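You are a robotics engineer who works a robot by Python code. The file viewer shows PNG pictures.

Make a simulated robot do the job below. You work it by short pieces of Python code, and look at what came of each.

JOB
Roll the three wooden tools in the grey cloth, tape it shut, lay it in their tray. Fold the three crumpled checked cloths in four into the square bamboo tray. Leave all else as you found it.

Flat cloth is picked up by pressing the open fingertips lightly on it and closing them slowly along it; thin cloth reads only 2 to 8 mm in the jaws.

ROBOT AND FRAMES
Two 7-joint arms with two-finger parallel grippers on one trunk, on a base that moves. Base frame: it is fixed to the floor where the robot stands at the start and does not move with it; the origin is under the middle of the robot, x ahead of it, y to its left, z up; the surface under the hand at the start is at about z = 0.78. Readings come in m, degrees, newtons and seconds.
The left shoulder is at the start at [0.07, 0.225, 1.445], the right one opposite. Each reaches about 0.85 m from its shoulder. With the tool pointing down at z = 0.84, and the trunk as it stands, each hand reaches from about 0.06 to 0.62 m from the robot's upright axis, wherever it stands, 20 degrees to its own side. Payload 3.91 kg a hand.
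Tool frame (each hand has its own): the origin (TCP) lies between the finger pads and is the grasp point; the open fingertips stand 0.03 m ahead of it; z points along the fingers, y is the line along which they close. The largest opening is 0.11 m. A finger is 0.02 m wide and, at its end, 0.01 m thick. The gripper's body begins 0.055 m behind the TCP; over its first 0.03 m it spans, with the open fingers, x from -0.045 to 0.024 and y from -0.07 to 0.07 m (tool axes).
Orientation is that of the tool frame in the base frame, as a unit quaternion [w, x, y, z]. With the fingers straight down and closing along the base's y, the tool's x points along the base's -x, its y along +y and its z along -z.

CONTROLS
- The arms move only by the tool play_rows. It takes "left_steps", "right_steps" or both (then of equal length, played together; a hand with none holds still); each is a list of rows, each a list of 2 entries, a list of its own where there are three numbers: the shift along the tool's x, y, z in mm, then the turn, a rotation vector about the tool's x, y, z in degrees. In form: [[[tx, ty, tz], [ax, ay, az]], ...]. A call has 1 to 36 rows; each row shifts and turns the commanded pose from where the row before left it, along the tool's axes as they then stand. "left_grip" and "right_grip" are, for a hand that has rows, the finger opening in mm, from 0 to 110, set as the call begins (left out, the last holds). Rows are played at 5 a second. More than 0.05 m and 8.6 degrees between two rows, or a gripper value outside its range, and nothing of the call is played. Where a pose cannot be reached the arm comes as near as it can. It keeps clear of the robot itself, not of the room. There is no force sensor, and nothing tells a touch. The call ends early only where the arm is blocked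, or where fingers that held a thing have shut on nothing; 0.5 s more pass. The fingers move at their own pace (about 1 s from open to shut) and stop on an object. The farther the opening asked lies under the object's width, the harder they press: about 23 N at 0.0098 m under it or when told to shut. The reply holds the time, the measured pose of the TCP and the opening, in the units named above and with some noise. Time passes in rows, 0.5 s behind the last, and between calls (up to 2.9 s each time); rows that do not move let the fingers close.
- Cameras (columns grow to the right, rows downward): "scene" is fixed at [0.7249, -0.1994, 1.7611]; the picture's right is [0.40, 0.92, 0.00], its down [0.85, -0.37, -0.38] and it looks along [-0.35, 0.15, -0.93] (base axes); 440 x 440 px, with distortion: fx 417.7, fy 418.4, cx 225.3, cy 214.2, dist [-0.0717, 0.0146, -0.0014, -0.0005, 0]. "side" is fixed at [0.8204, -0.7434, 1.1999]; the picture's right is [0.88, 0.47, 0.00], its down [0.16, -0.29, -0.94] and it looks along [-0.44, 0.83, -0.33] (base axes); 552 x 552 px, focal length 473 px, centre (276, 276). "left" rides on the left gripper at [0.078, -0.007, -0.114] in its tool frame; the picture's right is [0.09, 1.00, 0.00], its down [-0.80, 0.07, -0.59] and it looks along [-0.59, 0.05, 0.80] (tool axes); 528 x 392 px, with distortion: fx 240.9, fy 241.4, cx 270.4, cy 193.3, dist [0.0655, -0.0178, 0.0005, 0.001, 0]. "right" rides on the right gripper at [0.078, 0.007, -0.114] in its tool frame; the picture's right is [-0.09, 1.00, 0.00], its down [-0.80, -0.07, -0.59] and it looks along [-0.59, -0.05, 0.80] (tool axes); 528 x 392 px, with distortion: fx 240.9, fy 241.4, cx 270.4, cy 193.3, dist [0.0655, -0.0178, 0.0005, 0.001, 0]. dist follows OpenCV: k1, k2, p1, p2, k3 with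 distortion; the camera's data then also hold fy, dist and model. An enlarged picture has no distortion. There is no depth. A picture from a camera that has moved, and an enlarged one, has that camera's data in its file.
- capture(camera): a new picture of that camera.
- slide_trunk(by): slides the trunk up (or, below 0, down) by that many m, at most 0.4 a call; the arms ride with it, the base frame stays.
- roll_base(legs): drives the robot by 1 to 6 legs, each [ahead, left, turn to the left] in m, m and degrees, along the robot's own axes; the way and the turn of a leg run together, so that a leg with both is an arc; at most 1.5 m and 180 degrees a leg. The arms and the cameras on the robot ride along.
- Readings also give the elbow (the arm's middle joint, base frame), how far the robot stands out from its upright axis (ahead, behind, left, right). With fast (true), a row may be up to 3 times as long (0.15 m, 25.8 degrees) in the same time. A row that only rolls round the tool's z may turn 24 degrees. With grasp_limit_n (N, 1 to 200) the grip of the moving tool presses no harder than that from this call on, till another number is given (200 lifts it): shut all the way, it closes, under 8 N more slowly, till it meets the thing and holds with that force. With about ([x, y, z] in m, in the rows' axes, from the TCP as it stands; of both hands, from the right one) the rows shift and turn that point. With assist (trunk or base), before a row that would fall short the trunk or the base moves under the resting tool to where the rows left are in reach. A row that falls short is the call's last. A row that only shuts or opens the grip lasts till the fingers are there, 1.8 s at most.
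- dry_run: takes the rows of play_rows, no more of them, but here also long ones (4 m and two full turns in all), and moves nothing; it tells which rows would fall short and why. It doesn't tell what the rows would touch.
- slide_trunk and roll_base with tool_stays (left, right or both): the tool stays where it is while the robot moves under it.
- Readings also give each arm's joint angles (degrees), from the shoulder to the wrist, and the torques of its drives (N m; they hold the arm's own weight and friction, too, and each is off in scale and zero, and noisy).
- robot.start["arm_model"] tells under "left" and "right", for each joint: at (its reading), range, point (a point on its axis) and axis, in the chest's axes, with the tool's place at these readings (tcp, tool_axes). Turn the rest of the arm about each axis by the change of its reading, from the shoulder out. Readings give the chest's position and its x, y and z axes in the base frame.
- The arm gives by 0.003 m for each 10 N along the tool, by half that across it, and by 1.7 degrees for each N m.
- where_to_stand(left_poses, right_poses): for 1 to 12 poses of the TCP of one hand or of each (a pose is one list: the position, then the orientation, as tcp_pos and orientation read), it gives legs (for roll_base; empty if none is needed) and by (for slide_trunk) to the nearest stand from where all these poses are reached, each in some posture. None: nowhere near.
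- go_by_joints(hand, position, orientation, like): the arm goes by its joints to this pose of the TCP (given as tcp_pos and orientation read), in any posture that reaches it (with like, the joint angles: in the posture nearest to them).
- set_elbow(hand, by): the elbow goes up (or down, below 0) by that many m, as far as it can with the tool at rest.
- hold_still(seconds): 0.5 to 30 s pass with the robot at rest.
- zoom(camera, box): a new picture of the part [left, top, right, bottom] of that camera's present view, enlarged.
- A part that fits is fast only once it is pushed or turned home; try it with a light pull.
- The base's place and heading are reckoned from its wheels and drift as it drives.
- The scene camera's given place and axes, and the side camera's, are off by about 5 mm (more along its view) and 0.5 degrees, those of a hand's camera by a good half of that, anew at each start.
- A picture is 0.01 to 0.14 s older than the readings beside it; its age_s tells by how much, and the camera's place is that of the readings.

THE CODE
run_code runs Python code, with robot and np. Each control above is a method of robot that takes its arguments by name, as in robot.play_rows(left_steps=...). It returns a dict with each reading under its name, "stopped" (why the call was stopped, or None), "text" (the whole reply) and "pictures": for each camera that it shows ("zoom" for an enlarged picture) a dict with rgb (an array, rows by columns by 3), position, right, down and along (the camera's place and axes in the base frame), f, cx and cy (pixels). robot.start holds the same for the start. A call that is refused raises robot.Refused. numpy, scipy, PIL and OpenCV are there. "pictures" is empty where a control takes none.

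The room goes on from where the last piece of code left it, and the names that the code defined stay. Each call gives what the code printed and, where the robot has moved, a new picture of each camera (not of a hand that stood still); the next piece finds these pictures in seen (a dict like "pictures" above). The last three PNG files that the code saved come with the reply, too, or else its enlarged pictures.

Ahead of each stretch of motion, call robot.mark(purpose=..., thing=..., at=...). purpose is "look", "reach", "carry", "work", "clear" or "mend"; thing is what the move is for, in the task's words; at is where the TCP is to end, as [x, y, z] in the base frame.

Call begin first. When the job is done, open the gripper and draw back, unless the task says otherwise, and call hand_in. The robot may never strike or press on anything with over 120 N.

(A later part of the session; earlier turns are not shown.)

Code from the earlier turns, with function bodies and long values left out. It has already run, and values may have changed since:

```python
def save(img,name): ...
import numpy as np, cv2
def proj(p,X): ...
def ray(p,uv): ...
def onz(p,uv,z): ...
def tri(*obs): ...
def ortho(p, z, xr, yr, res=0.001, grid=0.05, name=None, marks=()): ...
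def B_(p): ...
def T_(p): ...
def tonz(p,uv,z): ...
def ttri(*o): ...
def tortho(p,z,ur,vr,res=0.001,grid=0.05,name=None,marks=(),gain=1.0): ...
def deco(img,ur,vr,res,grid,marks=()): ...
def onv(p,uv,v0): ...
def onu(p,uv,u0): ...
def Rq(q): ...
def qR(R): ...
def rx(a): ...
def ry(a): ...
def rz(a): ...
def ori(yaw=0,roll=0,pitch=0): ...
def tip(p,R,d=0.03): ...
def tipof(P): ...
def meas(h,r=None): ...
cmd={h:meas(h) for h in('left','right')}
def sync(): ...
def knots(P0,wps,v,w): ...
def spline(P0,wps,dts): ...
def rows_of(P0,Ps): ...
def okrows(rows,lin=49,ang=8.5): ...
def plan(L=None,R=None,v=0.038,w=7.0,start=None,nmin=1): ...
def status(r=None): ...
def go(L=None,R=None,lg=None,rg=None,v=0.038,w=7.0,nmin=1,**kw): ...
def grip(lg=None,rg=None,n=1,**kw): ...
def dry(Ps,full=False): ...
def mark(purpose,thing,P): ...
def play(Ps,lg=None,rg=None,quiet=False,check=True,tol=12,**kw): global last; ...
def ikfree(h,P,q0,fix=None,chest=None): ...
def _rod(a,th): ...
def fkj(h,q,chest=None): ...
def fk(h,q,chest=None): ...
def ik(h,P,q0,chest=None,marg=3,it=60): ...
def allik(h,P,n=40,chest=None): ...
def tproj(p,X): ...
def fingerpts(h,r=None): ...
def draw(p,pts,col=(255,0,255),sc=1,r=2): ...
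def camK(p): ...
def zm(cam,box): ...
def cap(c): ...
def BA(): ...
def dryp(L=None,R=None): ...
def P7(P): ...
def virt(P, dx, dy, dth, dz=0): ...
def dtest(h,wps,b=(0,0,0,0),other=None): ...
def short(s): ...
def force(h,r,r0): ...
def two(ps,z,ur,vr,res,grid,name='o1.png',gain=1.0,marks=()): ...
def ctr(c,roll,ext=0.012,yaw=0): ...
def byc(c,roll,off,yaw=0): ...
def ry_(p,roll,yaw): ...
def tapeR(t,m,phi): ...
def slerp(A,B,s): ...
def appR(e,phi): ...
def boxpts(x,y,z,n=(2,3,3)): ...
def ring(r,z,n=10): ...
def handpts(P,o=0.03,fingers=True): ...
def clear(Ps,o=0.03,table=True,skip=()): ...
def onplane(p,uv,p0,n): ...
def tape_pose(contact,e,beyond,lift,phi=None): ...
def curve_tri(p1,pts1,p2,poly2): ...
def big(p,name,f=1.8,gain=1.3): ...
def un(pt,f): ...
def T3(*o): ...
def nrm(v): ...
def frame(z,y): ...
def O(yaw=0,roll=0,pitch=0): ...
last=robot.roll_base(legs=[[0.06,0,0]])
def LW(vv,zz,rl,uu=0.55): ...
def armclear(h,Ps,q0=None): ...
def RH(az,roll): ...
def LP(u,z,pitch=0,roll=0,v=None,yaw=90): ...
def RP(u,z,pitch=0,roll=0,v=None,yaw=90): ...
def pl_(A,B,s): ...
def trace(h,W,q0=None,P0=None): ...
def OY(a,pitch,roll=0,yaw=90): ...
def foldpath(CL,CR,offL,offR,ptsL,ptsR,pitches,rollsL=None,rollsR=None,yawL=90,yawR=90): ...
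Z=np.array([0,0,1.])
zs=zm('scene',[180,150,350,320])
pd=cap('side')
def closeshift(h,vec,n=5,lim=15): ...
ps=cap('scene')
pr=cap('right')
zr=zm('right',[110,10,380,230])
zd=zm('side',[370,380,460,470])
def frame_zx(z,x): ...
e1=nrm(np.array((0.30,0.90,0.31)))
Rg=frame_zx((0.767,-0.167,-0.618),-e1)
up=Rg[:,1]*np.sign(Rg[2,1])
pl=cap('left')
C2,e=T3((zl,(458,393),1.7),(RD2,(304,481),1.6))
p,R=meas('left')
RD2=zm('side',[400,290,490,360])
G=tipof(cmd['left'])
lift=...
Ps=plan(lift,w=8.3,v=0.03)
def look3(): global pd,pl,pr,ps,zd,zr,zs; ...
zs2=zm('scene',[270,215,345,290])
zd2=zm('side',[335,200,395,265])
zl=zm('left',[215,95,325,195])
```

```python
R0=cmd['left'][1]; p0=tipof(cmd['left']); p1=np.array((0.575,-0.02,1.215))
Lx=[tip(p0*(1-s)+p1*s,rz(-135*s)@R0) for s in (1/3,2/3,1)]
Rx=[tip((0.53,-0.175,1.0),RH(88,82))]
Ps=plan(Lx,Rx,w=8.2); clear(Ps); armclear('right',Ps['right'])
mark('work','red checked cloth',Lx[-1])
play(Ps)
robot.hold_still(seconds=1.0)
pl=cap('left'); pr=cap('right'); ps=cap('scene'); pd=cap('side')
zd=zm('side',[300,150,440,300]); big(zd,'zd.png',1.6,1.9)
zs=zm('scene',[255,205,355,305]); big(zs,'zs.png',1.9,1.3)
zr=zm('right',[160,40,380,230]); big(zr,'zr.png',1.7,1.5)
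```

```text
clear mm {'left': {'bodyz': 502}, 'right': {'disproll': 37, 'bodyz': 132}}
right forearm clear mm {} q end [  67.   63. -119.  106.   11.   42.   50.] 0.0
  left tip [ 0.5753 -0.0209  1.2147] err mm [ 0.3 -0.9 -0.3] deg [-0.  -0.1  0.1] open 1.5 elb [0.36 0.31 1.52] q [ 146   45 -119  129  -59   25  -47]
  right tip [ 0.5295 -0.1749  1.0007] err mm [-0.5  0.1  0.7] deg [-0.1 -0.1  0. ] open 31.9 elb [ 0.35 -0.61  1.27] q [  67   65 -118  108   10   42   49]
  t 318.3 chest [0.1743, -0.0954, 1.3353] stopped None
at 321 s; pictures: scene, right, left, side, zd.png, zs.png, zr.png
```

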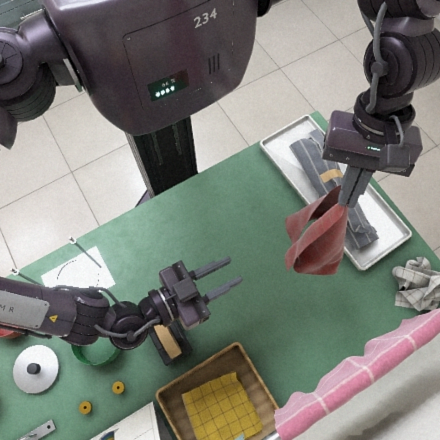

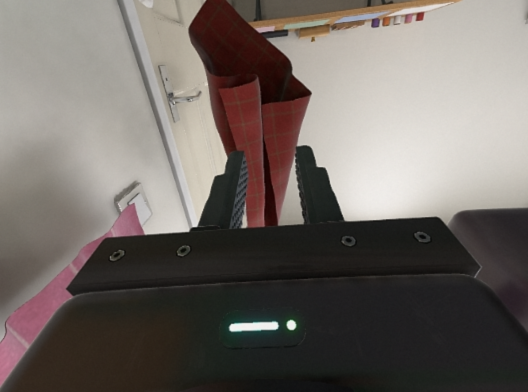

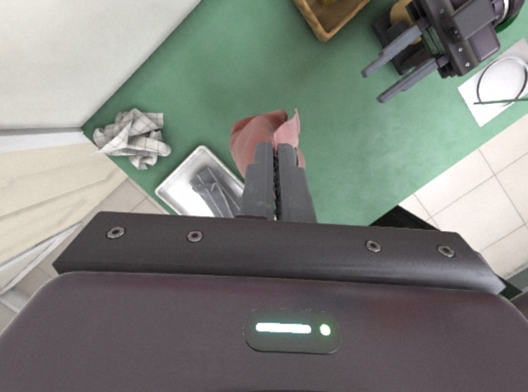

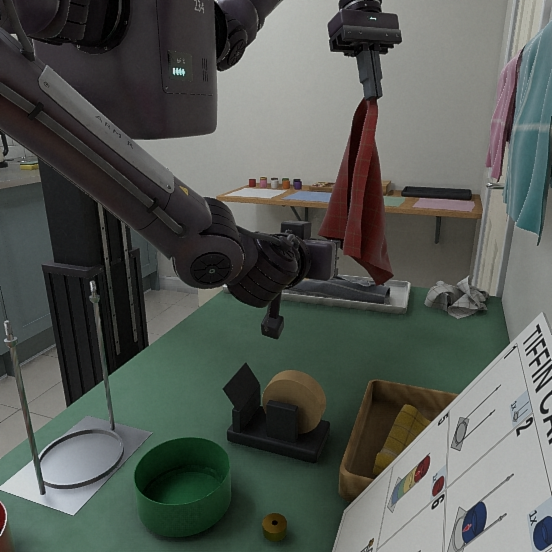

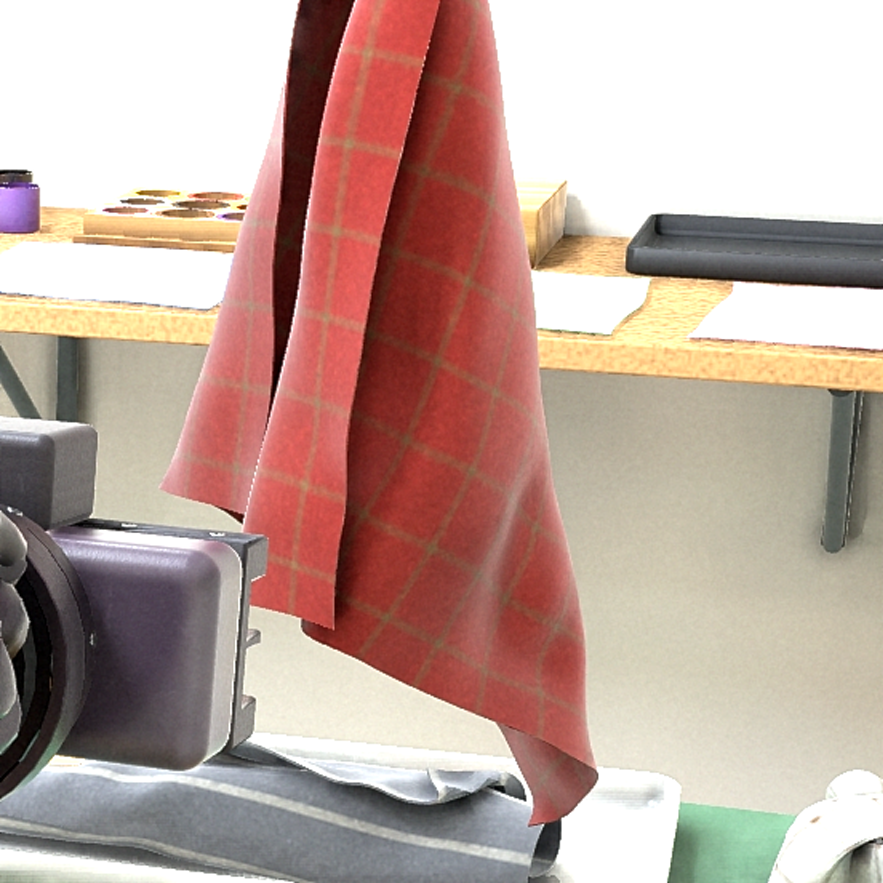

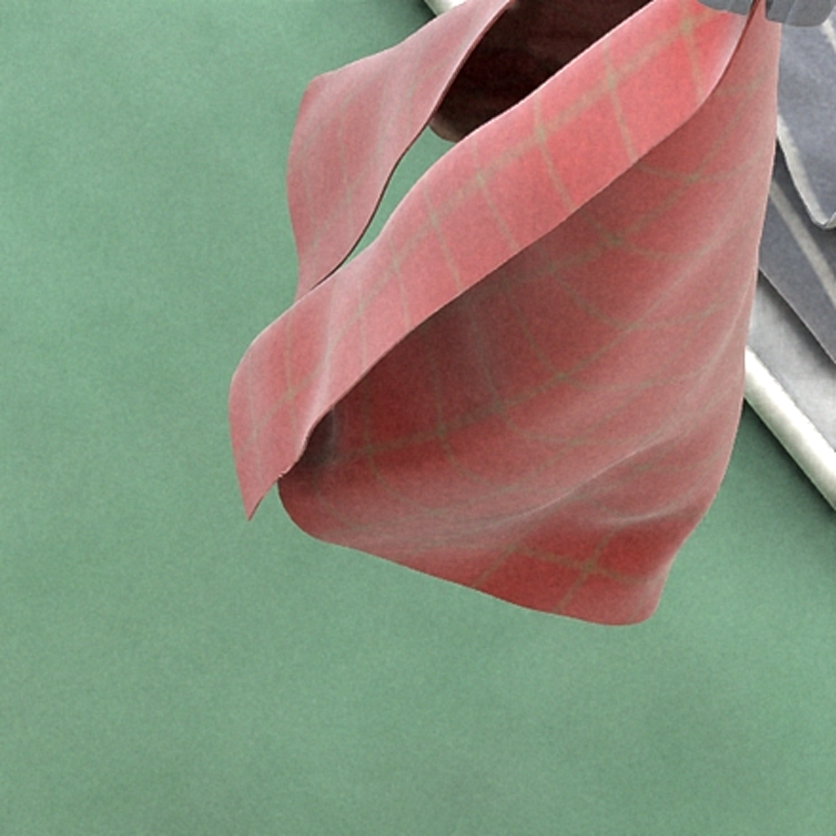

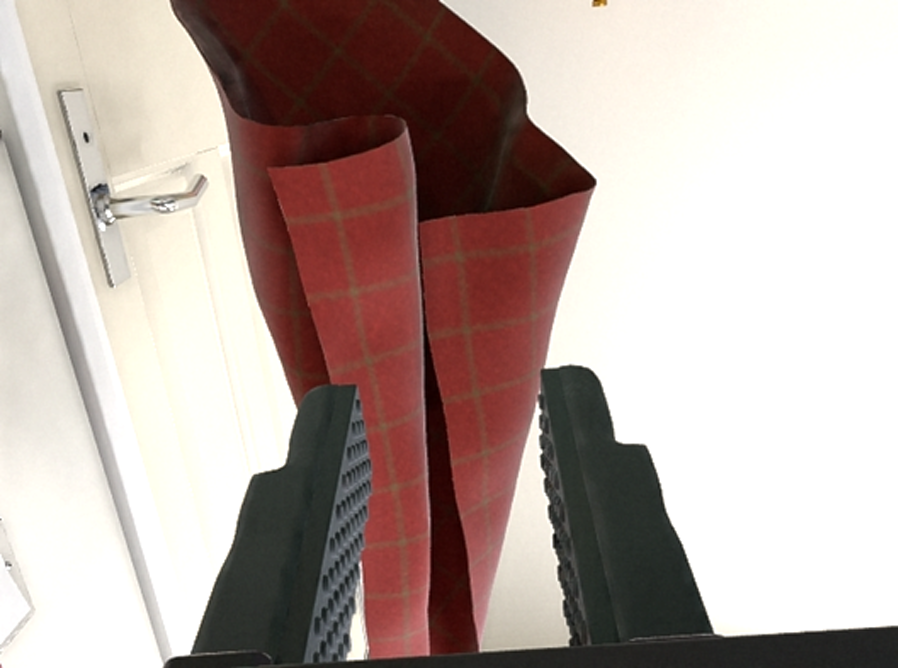

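```python
print('A',T3((zr,(267,167),1.7),(zd,(334,630),1.6),(zs,(249,521),1.9)))
print('B bend',T3((zr,(596,183),1.7),(zd,(160,488),1.6),(zs,(310,82),1.9)))
for k,a_,b_ in [('Bg11',(462,257),(237,468)),('Bg21',(469,329),(246,388)),('Ag11',(338,215),(300,566)),('Ag21',(354,292),(305,484))]:
    print(k,T3((zr,a_,1.7),(zd,b_,1.6)))
polyB=[(296,300),(330,272),(355,248),(378,205),(400,162),(430,120),(470,55)]
E=curve_tri(zr,[un(q,1.7) for q in [(419,222),(423,290),(428,345),(441,410),(452,470)]],zs,[un(q,1.9) for q in [(285,312)]+polyB])
polyF=[(232,440),(228,400),(240,360),(270,325),(296,302),(340,268),(380,235),(405,195)]
E=curve_tri(zr,[un(q,1.7) for q in [(370,150),(395,138),(407,125),(415,190),(421,280)]],zs,[un(q,1.9) for q in polyF])
```

```text
A (array([ 0.571 , -0.0874,  0.9608]), [8.5, 6.7, 3.4])
B bend (array([ 0.4894, -0.0132,  0.9787]), [1.7, 2.6, 0.9])
Bg11 (array([ 0.529 , -0.0504,  0.9948]), [4.5, 4.5])
Bg21 (array([ 0.5291, -0.0448,  1.0185]), [4.0, 4.0])
Ag11 (array([ 0.558 , -0.0896,  0.9759]), [5.9, 5.9])
Ag21 (array([ 0.5573, -0.0814,  0.9979]), [6.5, 6.5])
(246.26470588235296, 130.38235294117646) [ 0.5398 -0.0542  0.9814] [4.9, 4.9]
(248.61764705882354, 170.38235294117646) [ 0.5418 -0.0597  1.0001] [3.2, 3.2]
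(251.55882352941177, 202.73529411764707) [ 0.5431 -0.0643  1.0156] [1.5, 1.5]
(259.20588235294116, 240.97058823529412) [ 0.5434 -0.0556  1.04  ] [0.0, 0.0]
(265.6764705882353, 276.2647058823529) [ 0.5421 -0.049   1.0649] [0.0, 0.0]
(217.44117647058823, 88.02941176470588) [ 0.552  -0.0761  0.9583] [1.7, 1.7]
(232.14705882352942, 80.97058823529412) [ 0.547  -0.0735  0.9558] [0.0, 0.0]
(239.2058823529412, 73.32352941176471) [ 0.5437 -0.0712  0.953 ] [0.0, 0.0]
(243.91176470588235, 111.55882352941177) [ 0.543  -0.0734  0.9692] [0.0, 0.0]
(247.44117647058823, 164.5) [ 0.5437 -0.0756  0.9931] [0.0, 0.0]
at 321 s; pictures: none, as the robot has not moved
```

```python
robot.hold_still(seconds=3.0)
zd=zm('side',[310,190,390,270]); big(zd,'zd.png',1.6,1.9)
zs=zm('scene',[270,205,340,275]); big(zs,'zs.png',1.9,1.3)
zr=zm('right',[200,50,340,170]); big(zr,'zr.png',1.7,1.6)
zr_b=zm('right',[200,50,340,170]); print(np.abs(zr['rgb'].astype(float)-zr_b['rgb']).mean())
```

```text
13.089445665304444
at 326 s; pictures: scene, side, zd.png, zs.png, zr.png
```

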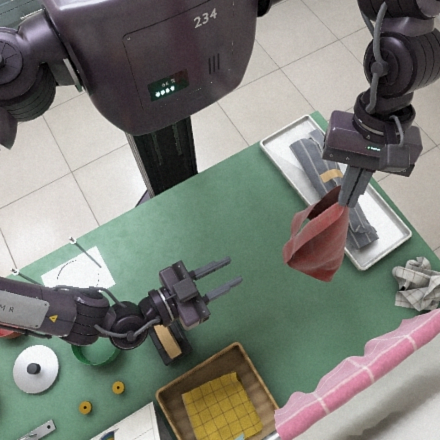

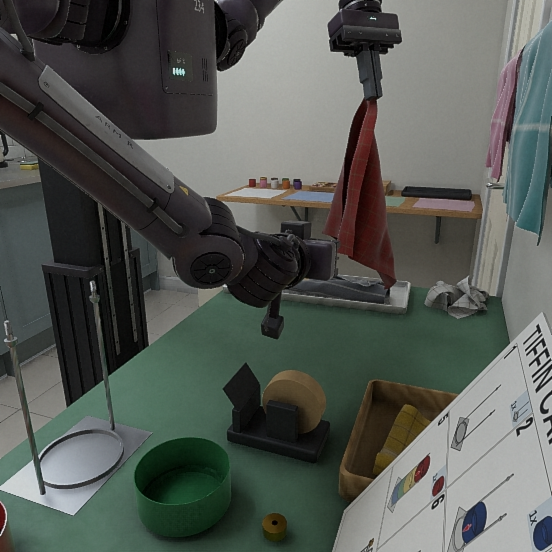

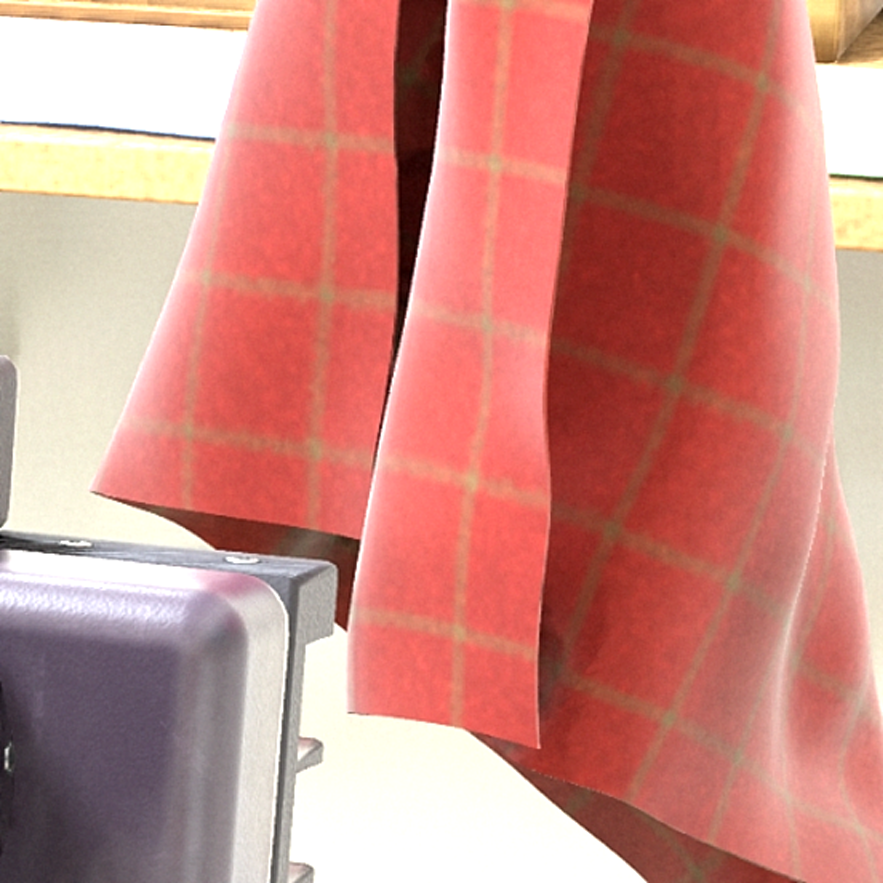

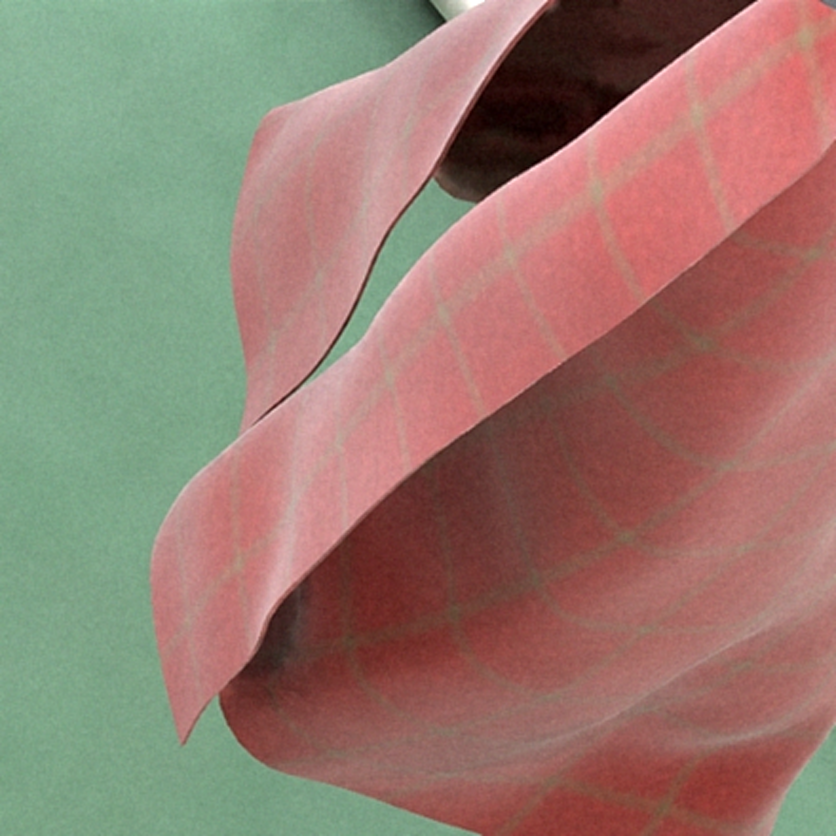

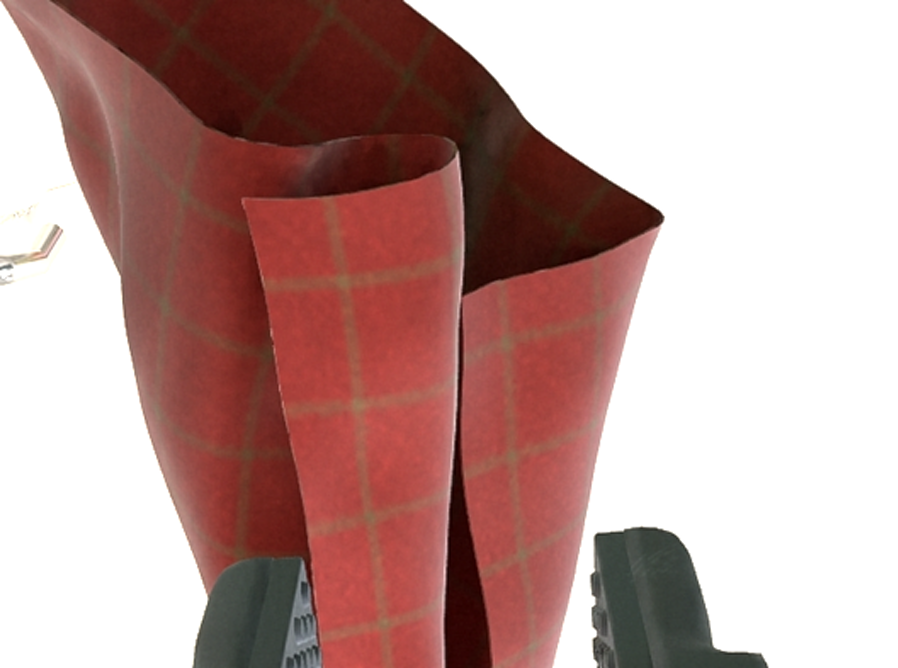

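```python
def redmask(img):
    f=img.astype(float); return (f[...,0]>1.45*f[...,1])&(f[...,0]>1.3*f[...,2])
def sway(n=14,cam='right',rows=(60,130),fn=redmask):
    out=[]
    for i in range(n):
        r=robot.capture(camera=cam); m=fn(r['pictures'][cam]['rgb'])[rows[0]:rows[1]]
        ys,xs=np.nonzero(m); out.append((r.get('time_s'),round(xs.mean(),1),len(xs)))
    print(out)
sway()
```

```text
[(None, np.float64(253.0), 5737), (None, np.float64(252.9), 5779), (None, np.float64(252.9), 5774), (None, np.float64(252.9), 5773), (None, np.float64(252.8), 5774), (None, np.float64(252.9), 5783), (None, np.float64(252.9), 5769), (None, np.float64(252.8), 5764), (None, np.float64(252.9), 5772), (None, np.float64(252.9), 5750), (None, np.float64(252.9), 5762), (None, np.float64(252.9), 5760), (None, np.float64(252.9), 5742), (None, np.float64(252.9), 5760)]
at 326 s; pictures: none, as the robot has not moved
```

```python
zd=zm('side',[310,190,390,270]); big(zd,'zd.png',1.6,1.9)
zs=zm('scene',[270,205,340,275]); big(zs,'zs.png',1.9,1.3)
zr=zm('right',[200,50,340,170]); big(zr,'zr.png',1.7,1.6)
```

```text
at 326 s; pictures: zd.png, zs.png, zr.png
```

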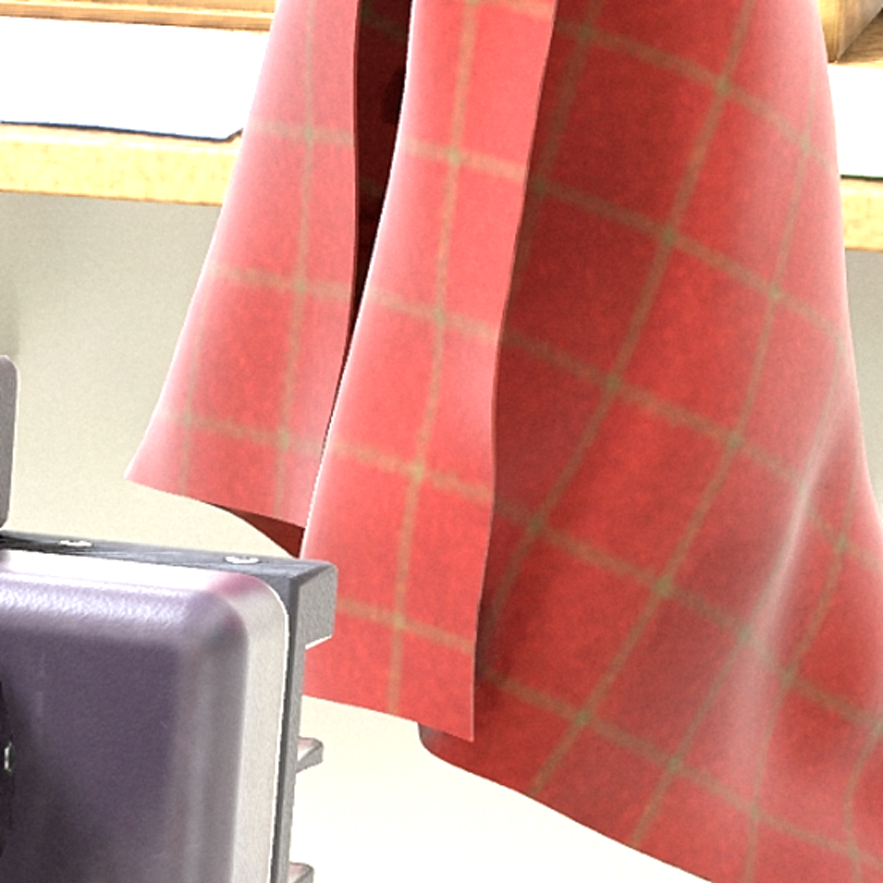

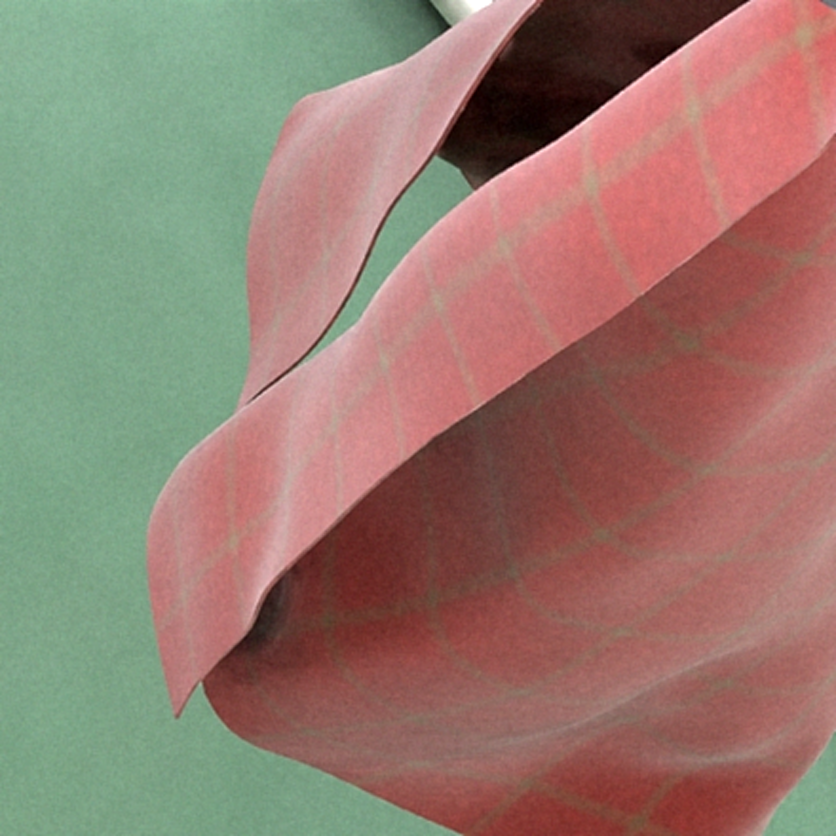

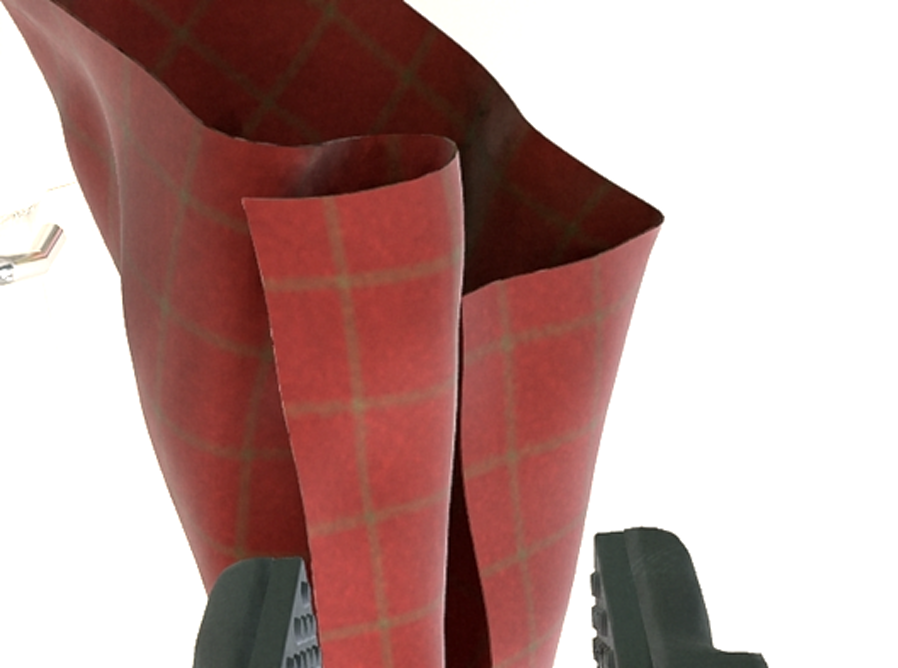

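```python
print('A',T3((zr,(243,197),1.7),(zd,(473,741),1.6),(zs,(176,718),1.9)))
print('B bend',T3((zr,(664,220),1.7),(zd,(126,479),1.6),(zs,(303,98),1.9)))
for k,a_,b_ in [('Bg11',(508,343),(284,438)),('Bg21',(514,457),(300,287)),('Bg12',(600,315),(188,420)),('Ag11',(345,283),(400,622)),('Ag21',(358,406),(418,472))]:
    print(k,T3((zr,a_,1.7),(zd,b_,1.6)))
polyB=[(232,412),(250,398),(290,370),(325,330),(355,280),(385,220),(440,150)]
E=curve_tri(zr,[un(q,1.7) for q in [(463,297),(462,380),(463,470),(478,570)]],zs,[un(q,1.9) for q in polyB])
polyF=[(160,650),(150,590),(147,535),(165,485),(200,445),(240,410),(300,365),(360,320)]
E=curve_tri(zr,[un(q,1.7) for q in [(400,184),(440,170),(458,152),(463,250),(458,400)]],zs,[un(q,1.9) for q in polyF])
out=[]
for i in range(8):
    r=robot.hold_still(seconds=0.5+0.1*(i%3)); im=robot.capture(camera='right')['pictures']['right']['rgb']; m=redmask(im)
    row=np.nonzero(m[105,150:380])[0]+150; out.append((r['time_s'],row.min(),row.max()))
print(out)
```

```text
A (array([ 0.5655, -0.0816,  0.959 ]), [1.2, 0.7, 0.6])
B bend (array([ 0.4893, -0.0054,  0.9759]), [1.6, 0.7, 0.9])
Bg11 (array([ 0.5244, -0.0387,  0.9933]), [1.1, 1.1])
Bg21 (array([ 0.5249, -0.0345,  1.0175]), [1.0, 1.0])
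Bg12 (array([ 0.505 , -0.025 ,  0.9915]), [1.2, 1.2])
Ag11 (array([ 0.5517, -0.0739,  0.9746]), [0.7, 0.7])
Ag21 (array([ 0.5524, -0.0684,  0.9972]), [1.0, 1.0])
(272.1470588235294, 174.5) [ 0.5316 -0.0501  0.9818] [1.5, 1.5]
(271.55882352941177, 223.32352941176472) [ 0.5337 -0.0546  0.9963] [0.6, 0.6]
(272.1470588235294, 276.2647058823529) [ 0.5359 -0.0495  1.0151] [0.0, 0.0]
(280.97058823529414, 335.0882352941177) [ 0.535  -0.0414  1.0393] [0.0, 0.0]
(235.08823529411765, 108.02941176470588) [ 0.5412 -0.0709  0.9593] [0.0, 0.0]
(258.61764705882354, 99.79411764705883) [ 0.5345 -0.0657  0.958 ] [0.0, 0.0]
(269.20588235294116, 89.20588235294117) [ 0.5314 -0.0615  0.9557] [0.0, 0.0]
(272.1470588235294, 146.85294117647058) [ 0.5319 -0.0606  0.9719] [0.0, 0.0]
(269.20588235294116, 235.08823529411765) [ 0.535  -0.0606  0.9986] [0.0, 0.0]
[(326.0, np.int64(213), np.int64(301)), (326.9, np.int64(215), np.int64(304)), (327.6, np.int64(215), np.int64(303)), (328.4, np.int64(213), np.int64(300)), (329.2, np.int64(213), np.int64(301)), (330.2, np.int64(215), np.int64(303)), (330.7, np.int64(215), np.int64(304)), (331.3, np.int64(214), np.int64(301))]
at 332 s; pictures: scene, side
```

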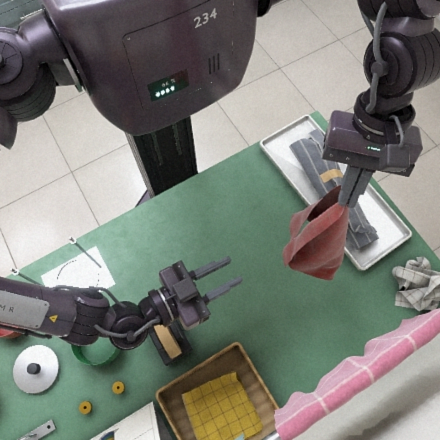

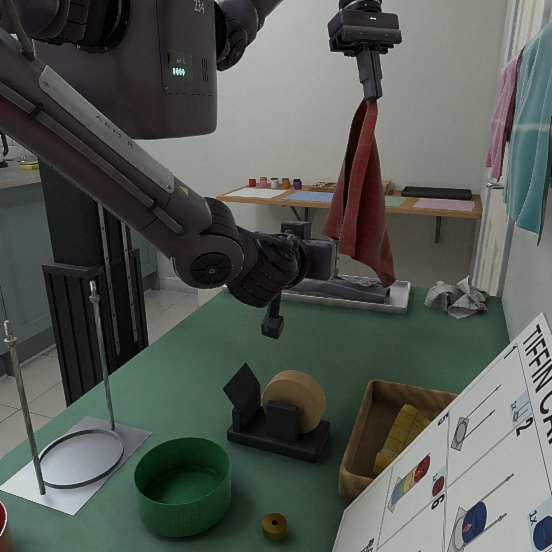

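```python
zd=zm('side',[315,115,405,245]); big(zd,'zd.png',1.7,1.9)
zs=zm('scene',[280,175,360,255]); big(zs,'zs.png',2,1.4)
zr=zm('right',[225,120,315,230]); big(zr,'zr.png',1.7,1.8)
```

```text
at 332 s; pictures: zd.png, zs.png, zr.png
```

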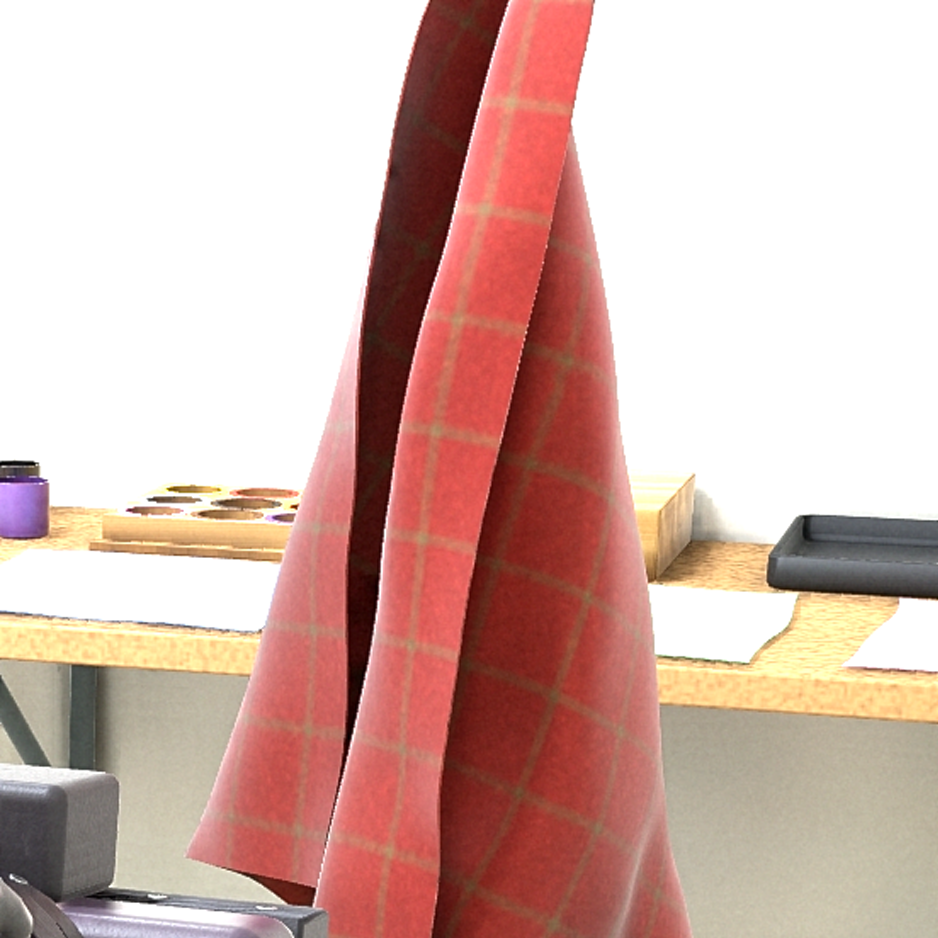

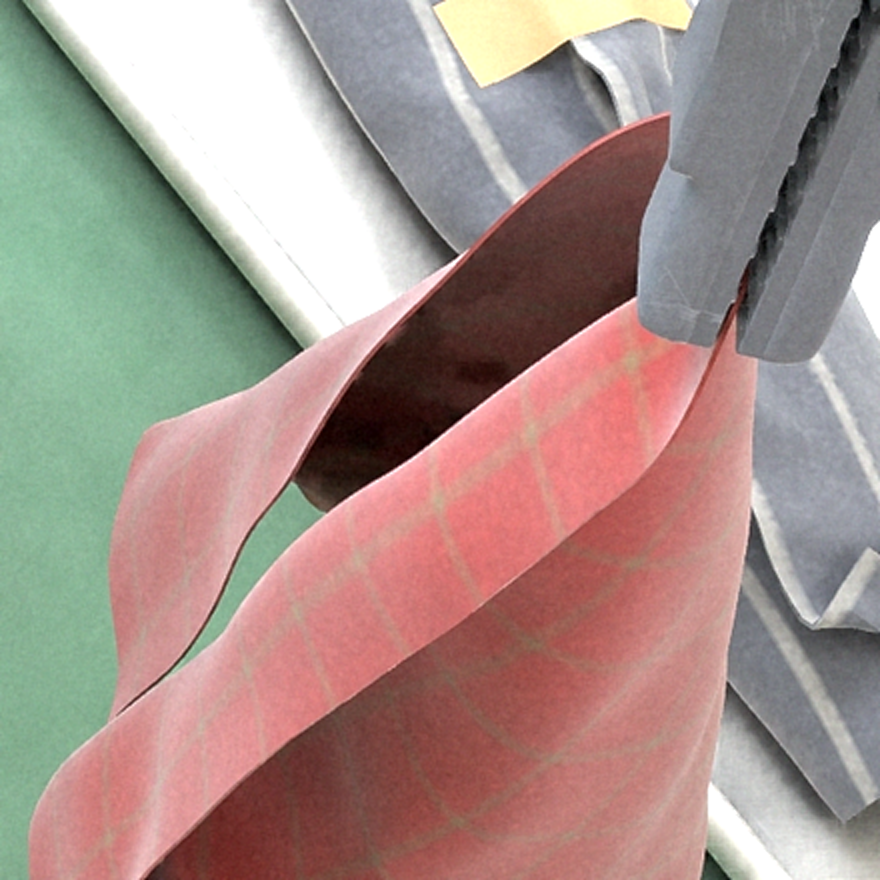

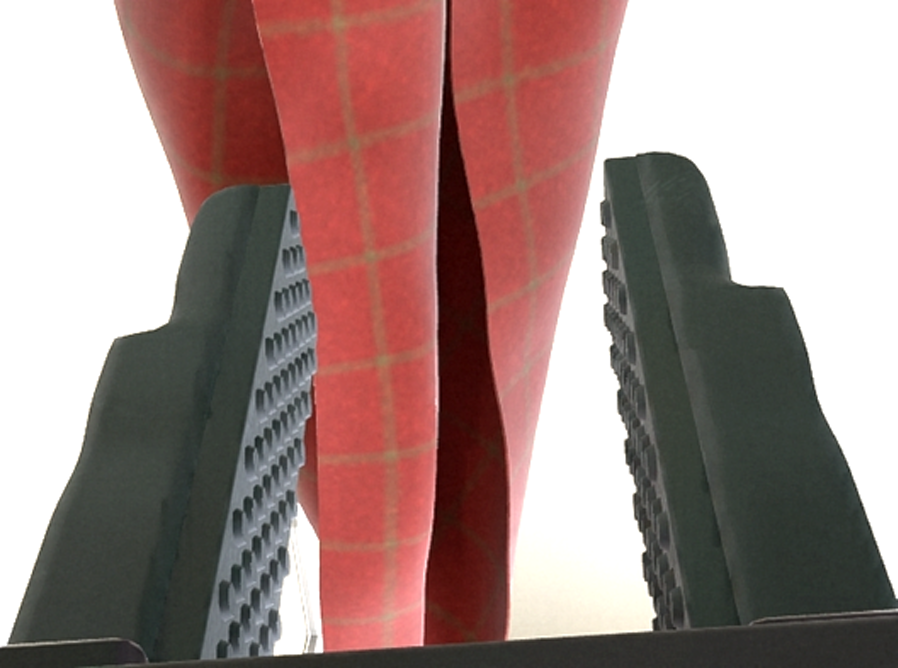

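```python
polyB=[(112,718),(170,670),(205,620),(235,560),(290,480),(340,400),(390,332),(465,252),(540,182),(600,138),(668,112)]
print('edge'); EB=curve_tri(zd,[un(q,1.7) for q in [(336,810),(346,730),(346,635),(350,530),(356,430),(362,325),(382,215),(402,100)]],zs,[un(q,2) for q in polyB])
print('flute side')
for q,vv in [((342,790),-0.062),((368,680),-0.056),((385,540),-0.048),((400,430),-0.045),((426,315),-0.042),((456,210),-0.04)]: print(np.round(onv(zd,un(q,1.7),vv),4))
for a_,b_ in [((412,644),(296,608)),((421,538),(296,608)),((421,538),(358,562)),((437,431),(358,562)),((437,431),(438,497)),((458,320),(438,497)),((458,320),(531,436)),((484,209),(531,436))]: print(T3((zd,a_,1.7),(zs,b_,2)))
```

```text
edge
(197.44117647058823, 476.2647058823529) [ 0.5343 -0.0419  1.0001] [0.1, 0.1]
(203.32352941176472, 429.20588235294116) [ 0.5365 -0.0445  1.0207] [0.0, 0.0]
(203.32352941176472, 373.3235294117647) [ 0.5341 -0.0384  1.0427] [0.0, 0.0]
(205.6764705882353, 311.55882352941177) [ 0.5325 -0.032   1.067 ] [0.0, 0.0]
(209.2058823529412, 252.73529411764707) [ 0.5319 -0.0281  1.0903] [0.0, 0.0]
(212.73529411764707, 190.97058823529412) [ 0.5307 -0.0216  1.1143] [0.0, 0.0]
(224.5, 126.26470588235294) [ 0.5359 -0.0291  1.1405] [0.0, 0.0]
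(236.26470588235296, 58.61764705882353) [ 0.5392 -0.0291  1.1664] [0.0, 0.0]
flute side
[ 0.54  -0.062  1.01 ]
[ 0.5437 -0.056   1.0357]
[ 0.5444 -0.048   1.0677]
[ 0.546  -0.045   1.0931]
[ 0.5501 -0.042   1.1193]
[ 0.5553 -0.04    1.1429]
(array([ 0.5465, -0.0305,  1.0403]), [2.2, 2.2])
(array([ 0.5507, -0.0406,  1.0675]), [0.8, 0.8])
(array([ 0.5484, -0.0265,  1.0652]), [0.3, 0.3])
(array([ 0.5534, -0.0369,  1.0922]), [0.2, 0.2])
(array([ 0.5502, -0.0187,  1.0897]), [0.5, 0.5])
(array([ 0.5559, -0.0299,  1.1171]), [0.5, 0.5])
(array([ 0.5535, -0.0111,  1.1151]), [1.7, 1.7])
(array([ 0.5597, -0.0228,  1.1419]), [1.1, 1.1])
at 332 s; pictures: none, as the robot has not moved
```

```python
R1=RH(90,83)
W=[tip((0.5215,-0.075,1.09),R1),tip((0.5213,-0.04,1.097),R1)+(0.02,),tip((0.5213,-0.012,1.095),R1)+(0.012,)]
W2=[tip((0.5225,-0.019,1.045),R1)+(0.018,),tip((0.523,-0.031,0.990),R1)+(0.015,)]
print(dtest('right',W+W2)); Ps=plan(R=W,v=0.03); clear(Ps); armclear('right',Ps['right'])
mark('reach','red checked cloth',W2[-1])
play(Ps,rg=26,quiet=True)
zr=zm('right',[200,100,340,230]); big(zr,'zr0.png',1.5,1.6)
zs=zm('scene',[270,175,360,265]); big(zs,'zs0.png',1.8,1.4)
```

```text
ok
clear mm {'right': {'bodyz': 144}}
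right forearm clear mm {} q end [  72.   47. -110.  117.    8.   18.   60.] 0.1
at 335 s; pictures: scene, right, side, zr0.png, zs0.png
```

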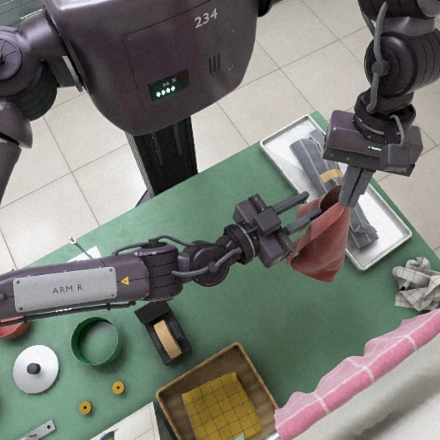

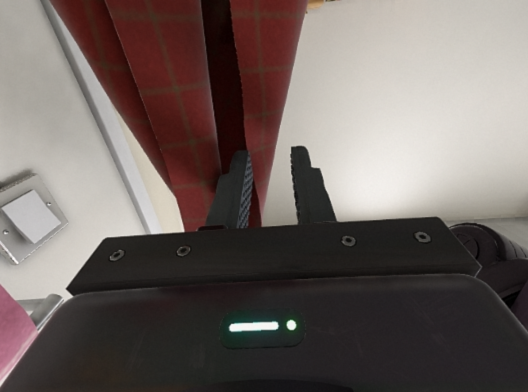

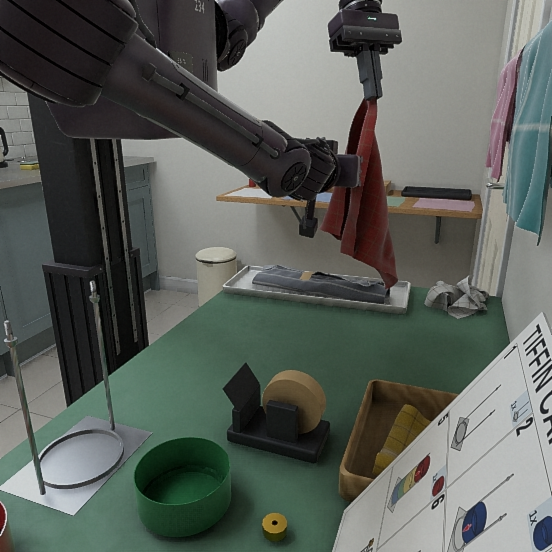

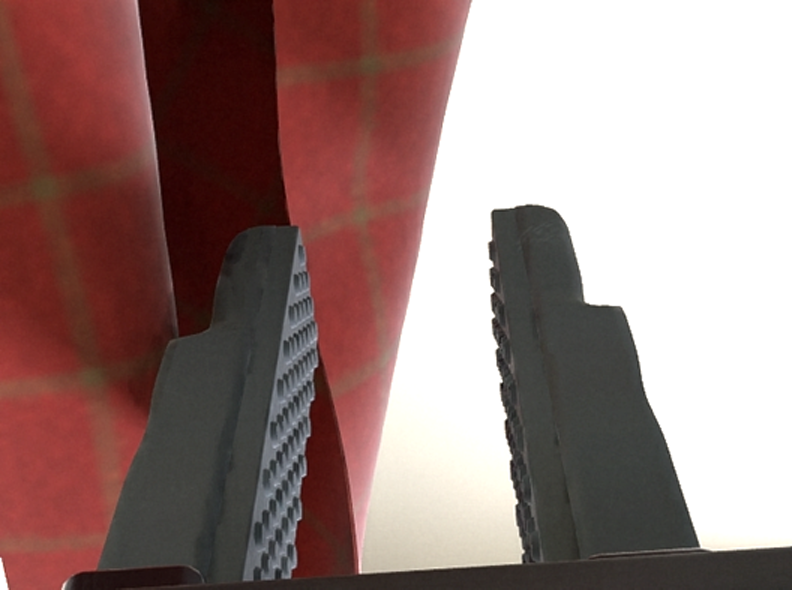

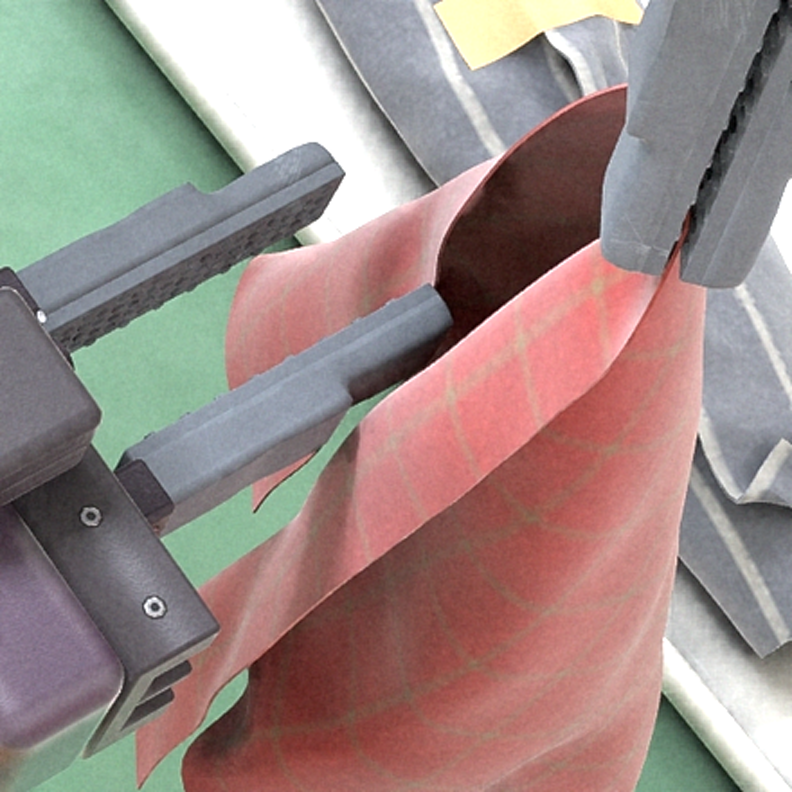

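```python
W=[tip((0.528,-0.030,1.090),R1)+(0.012,),tip((0.532,-0.028,1.083),R1)+(0.008,),tip((0.532,-0.011,1.075),R1)+(0.01,)]
go(R=W,quiet=True)
zr=zm('right',[200,40,360,230]); big(zr,'zr0.png',1.5,1.6)
zs=zm('scene',[270,175,360,265]); big(zs,'zs0.png',1.8,1.4)
```

```text
at 338 s; pictures: scene, right, side, zr0.png, zs0.png
```

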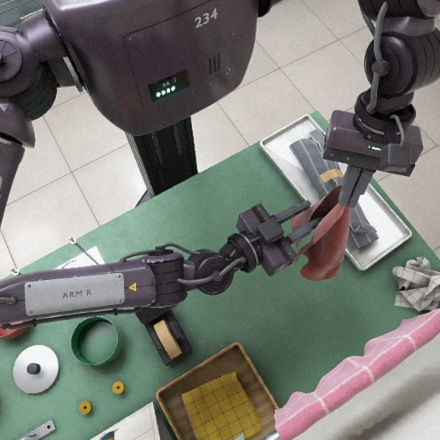

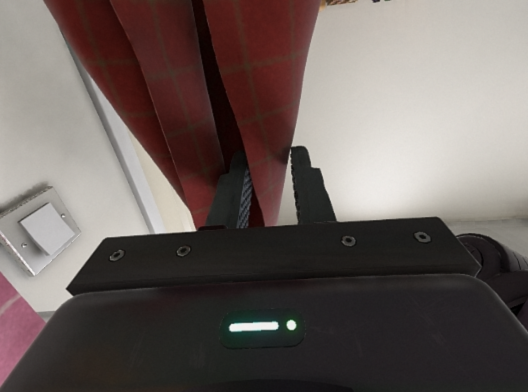

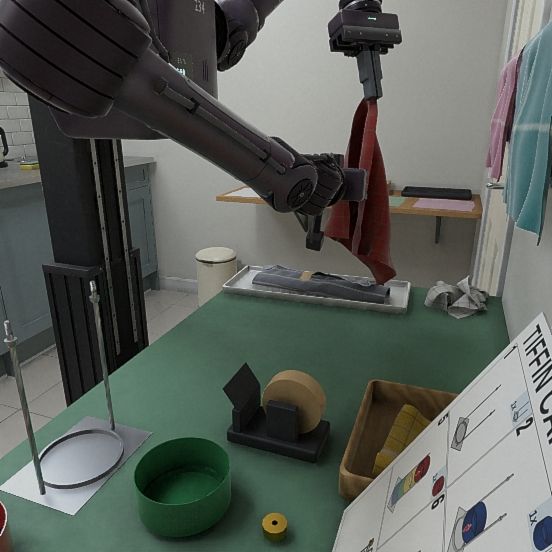

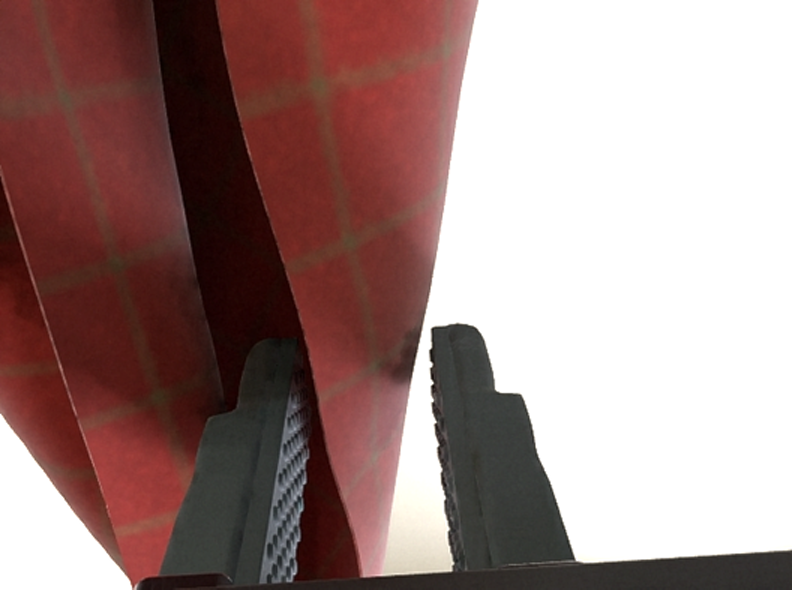

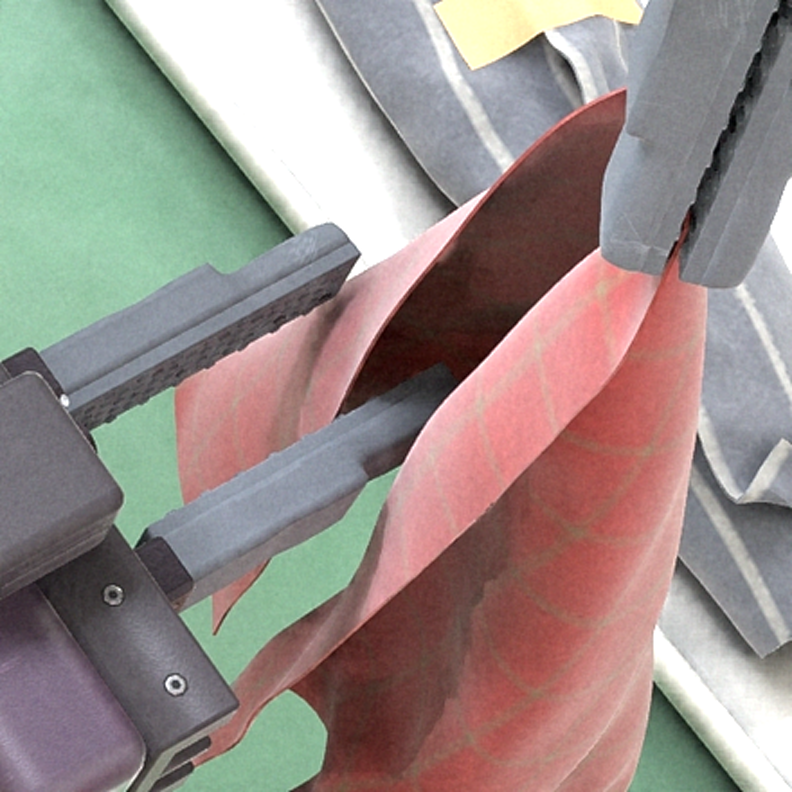

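```python
print(tonz(zs,un((215,632),1.8),0.984))
W=[tip((0.5325,-0.026,1.035),R1)+(0.018,),tip((0.533,-0.040,0.992),R1)+(0.015,)]
go(R=W,quiet=True)
zr=zm('right',[200,90,340,230]); big(zr,'zr0.png',1.7,1.6)
zs=zm('scene',[260,205,340,285]); big(zs,'zs0.png',1.8,1.4)
```

```text
[ 0.5485 -0.0511  0.984 ]
at 343 s; pictures: scene, right, side, zr0.png, zs0.png
```

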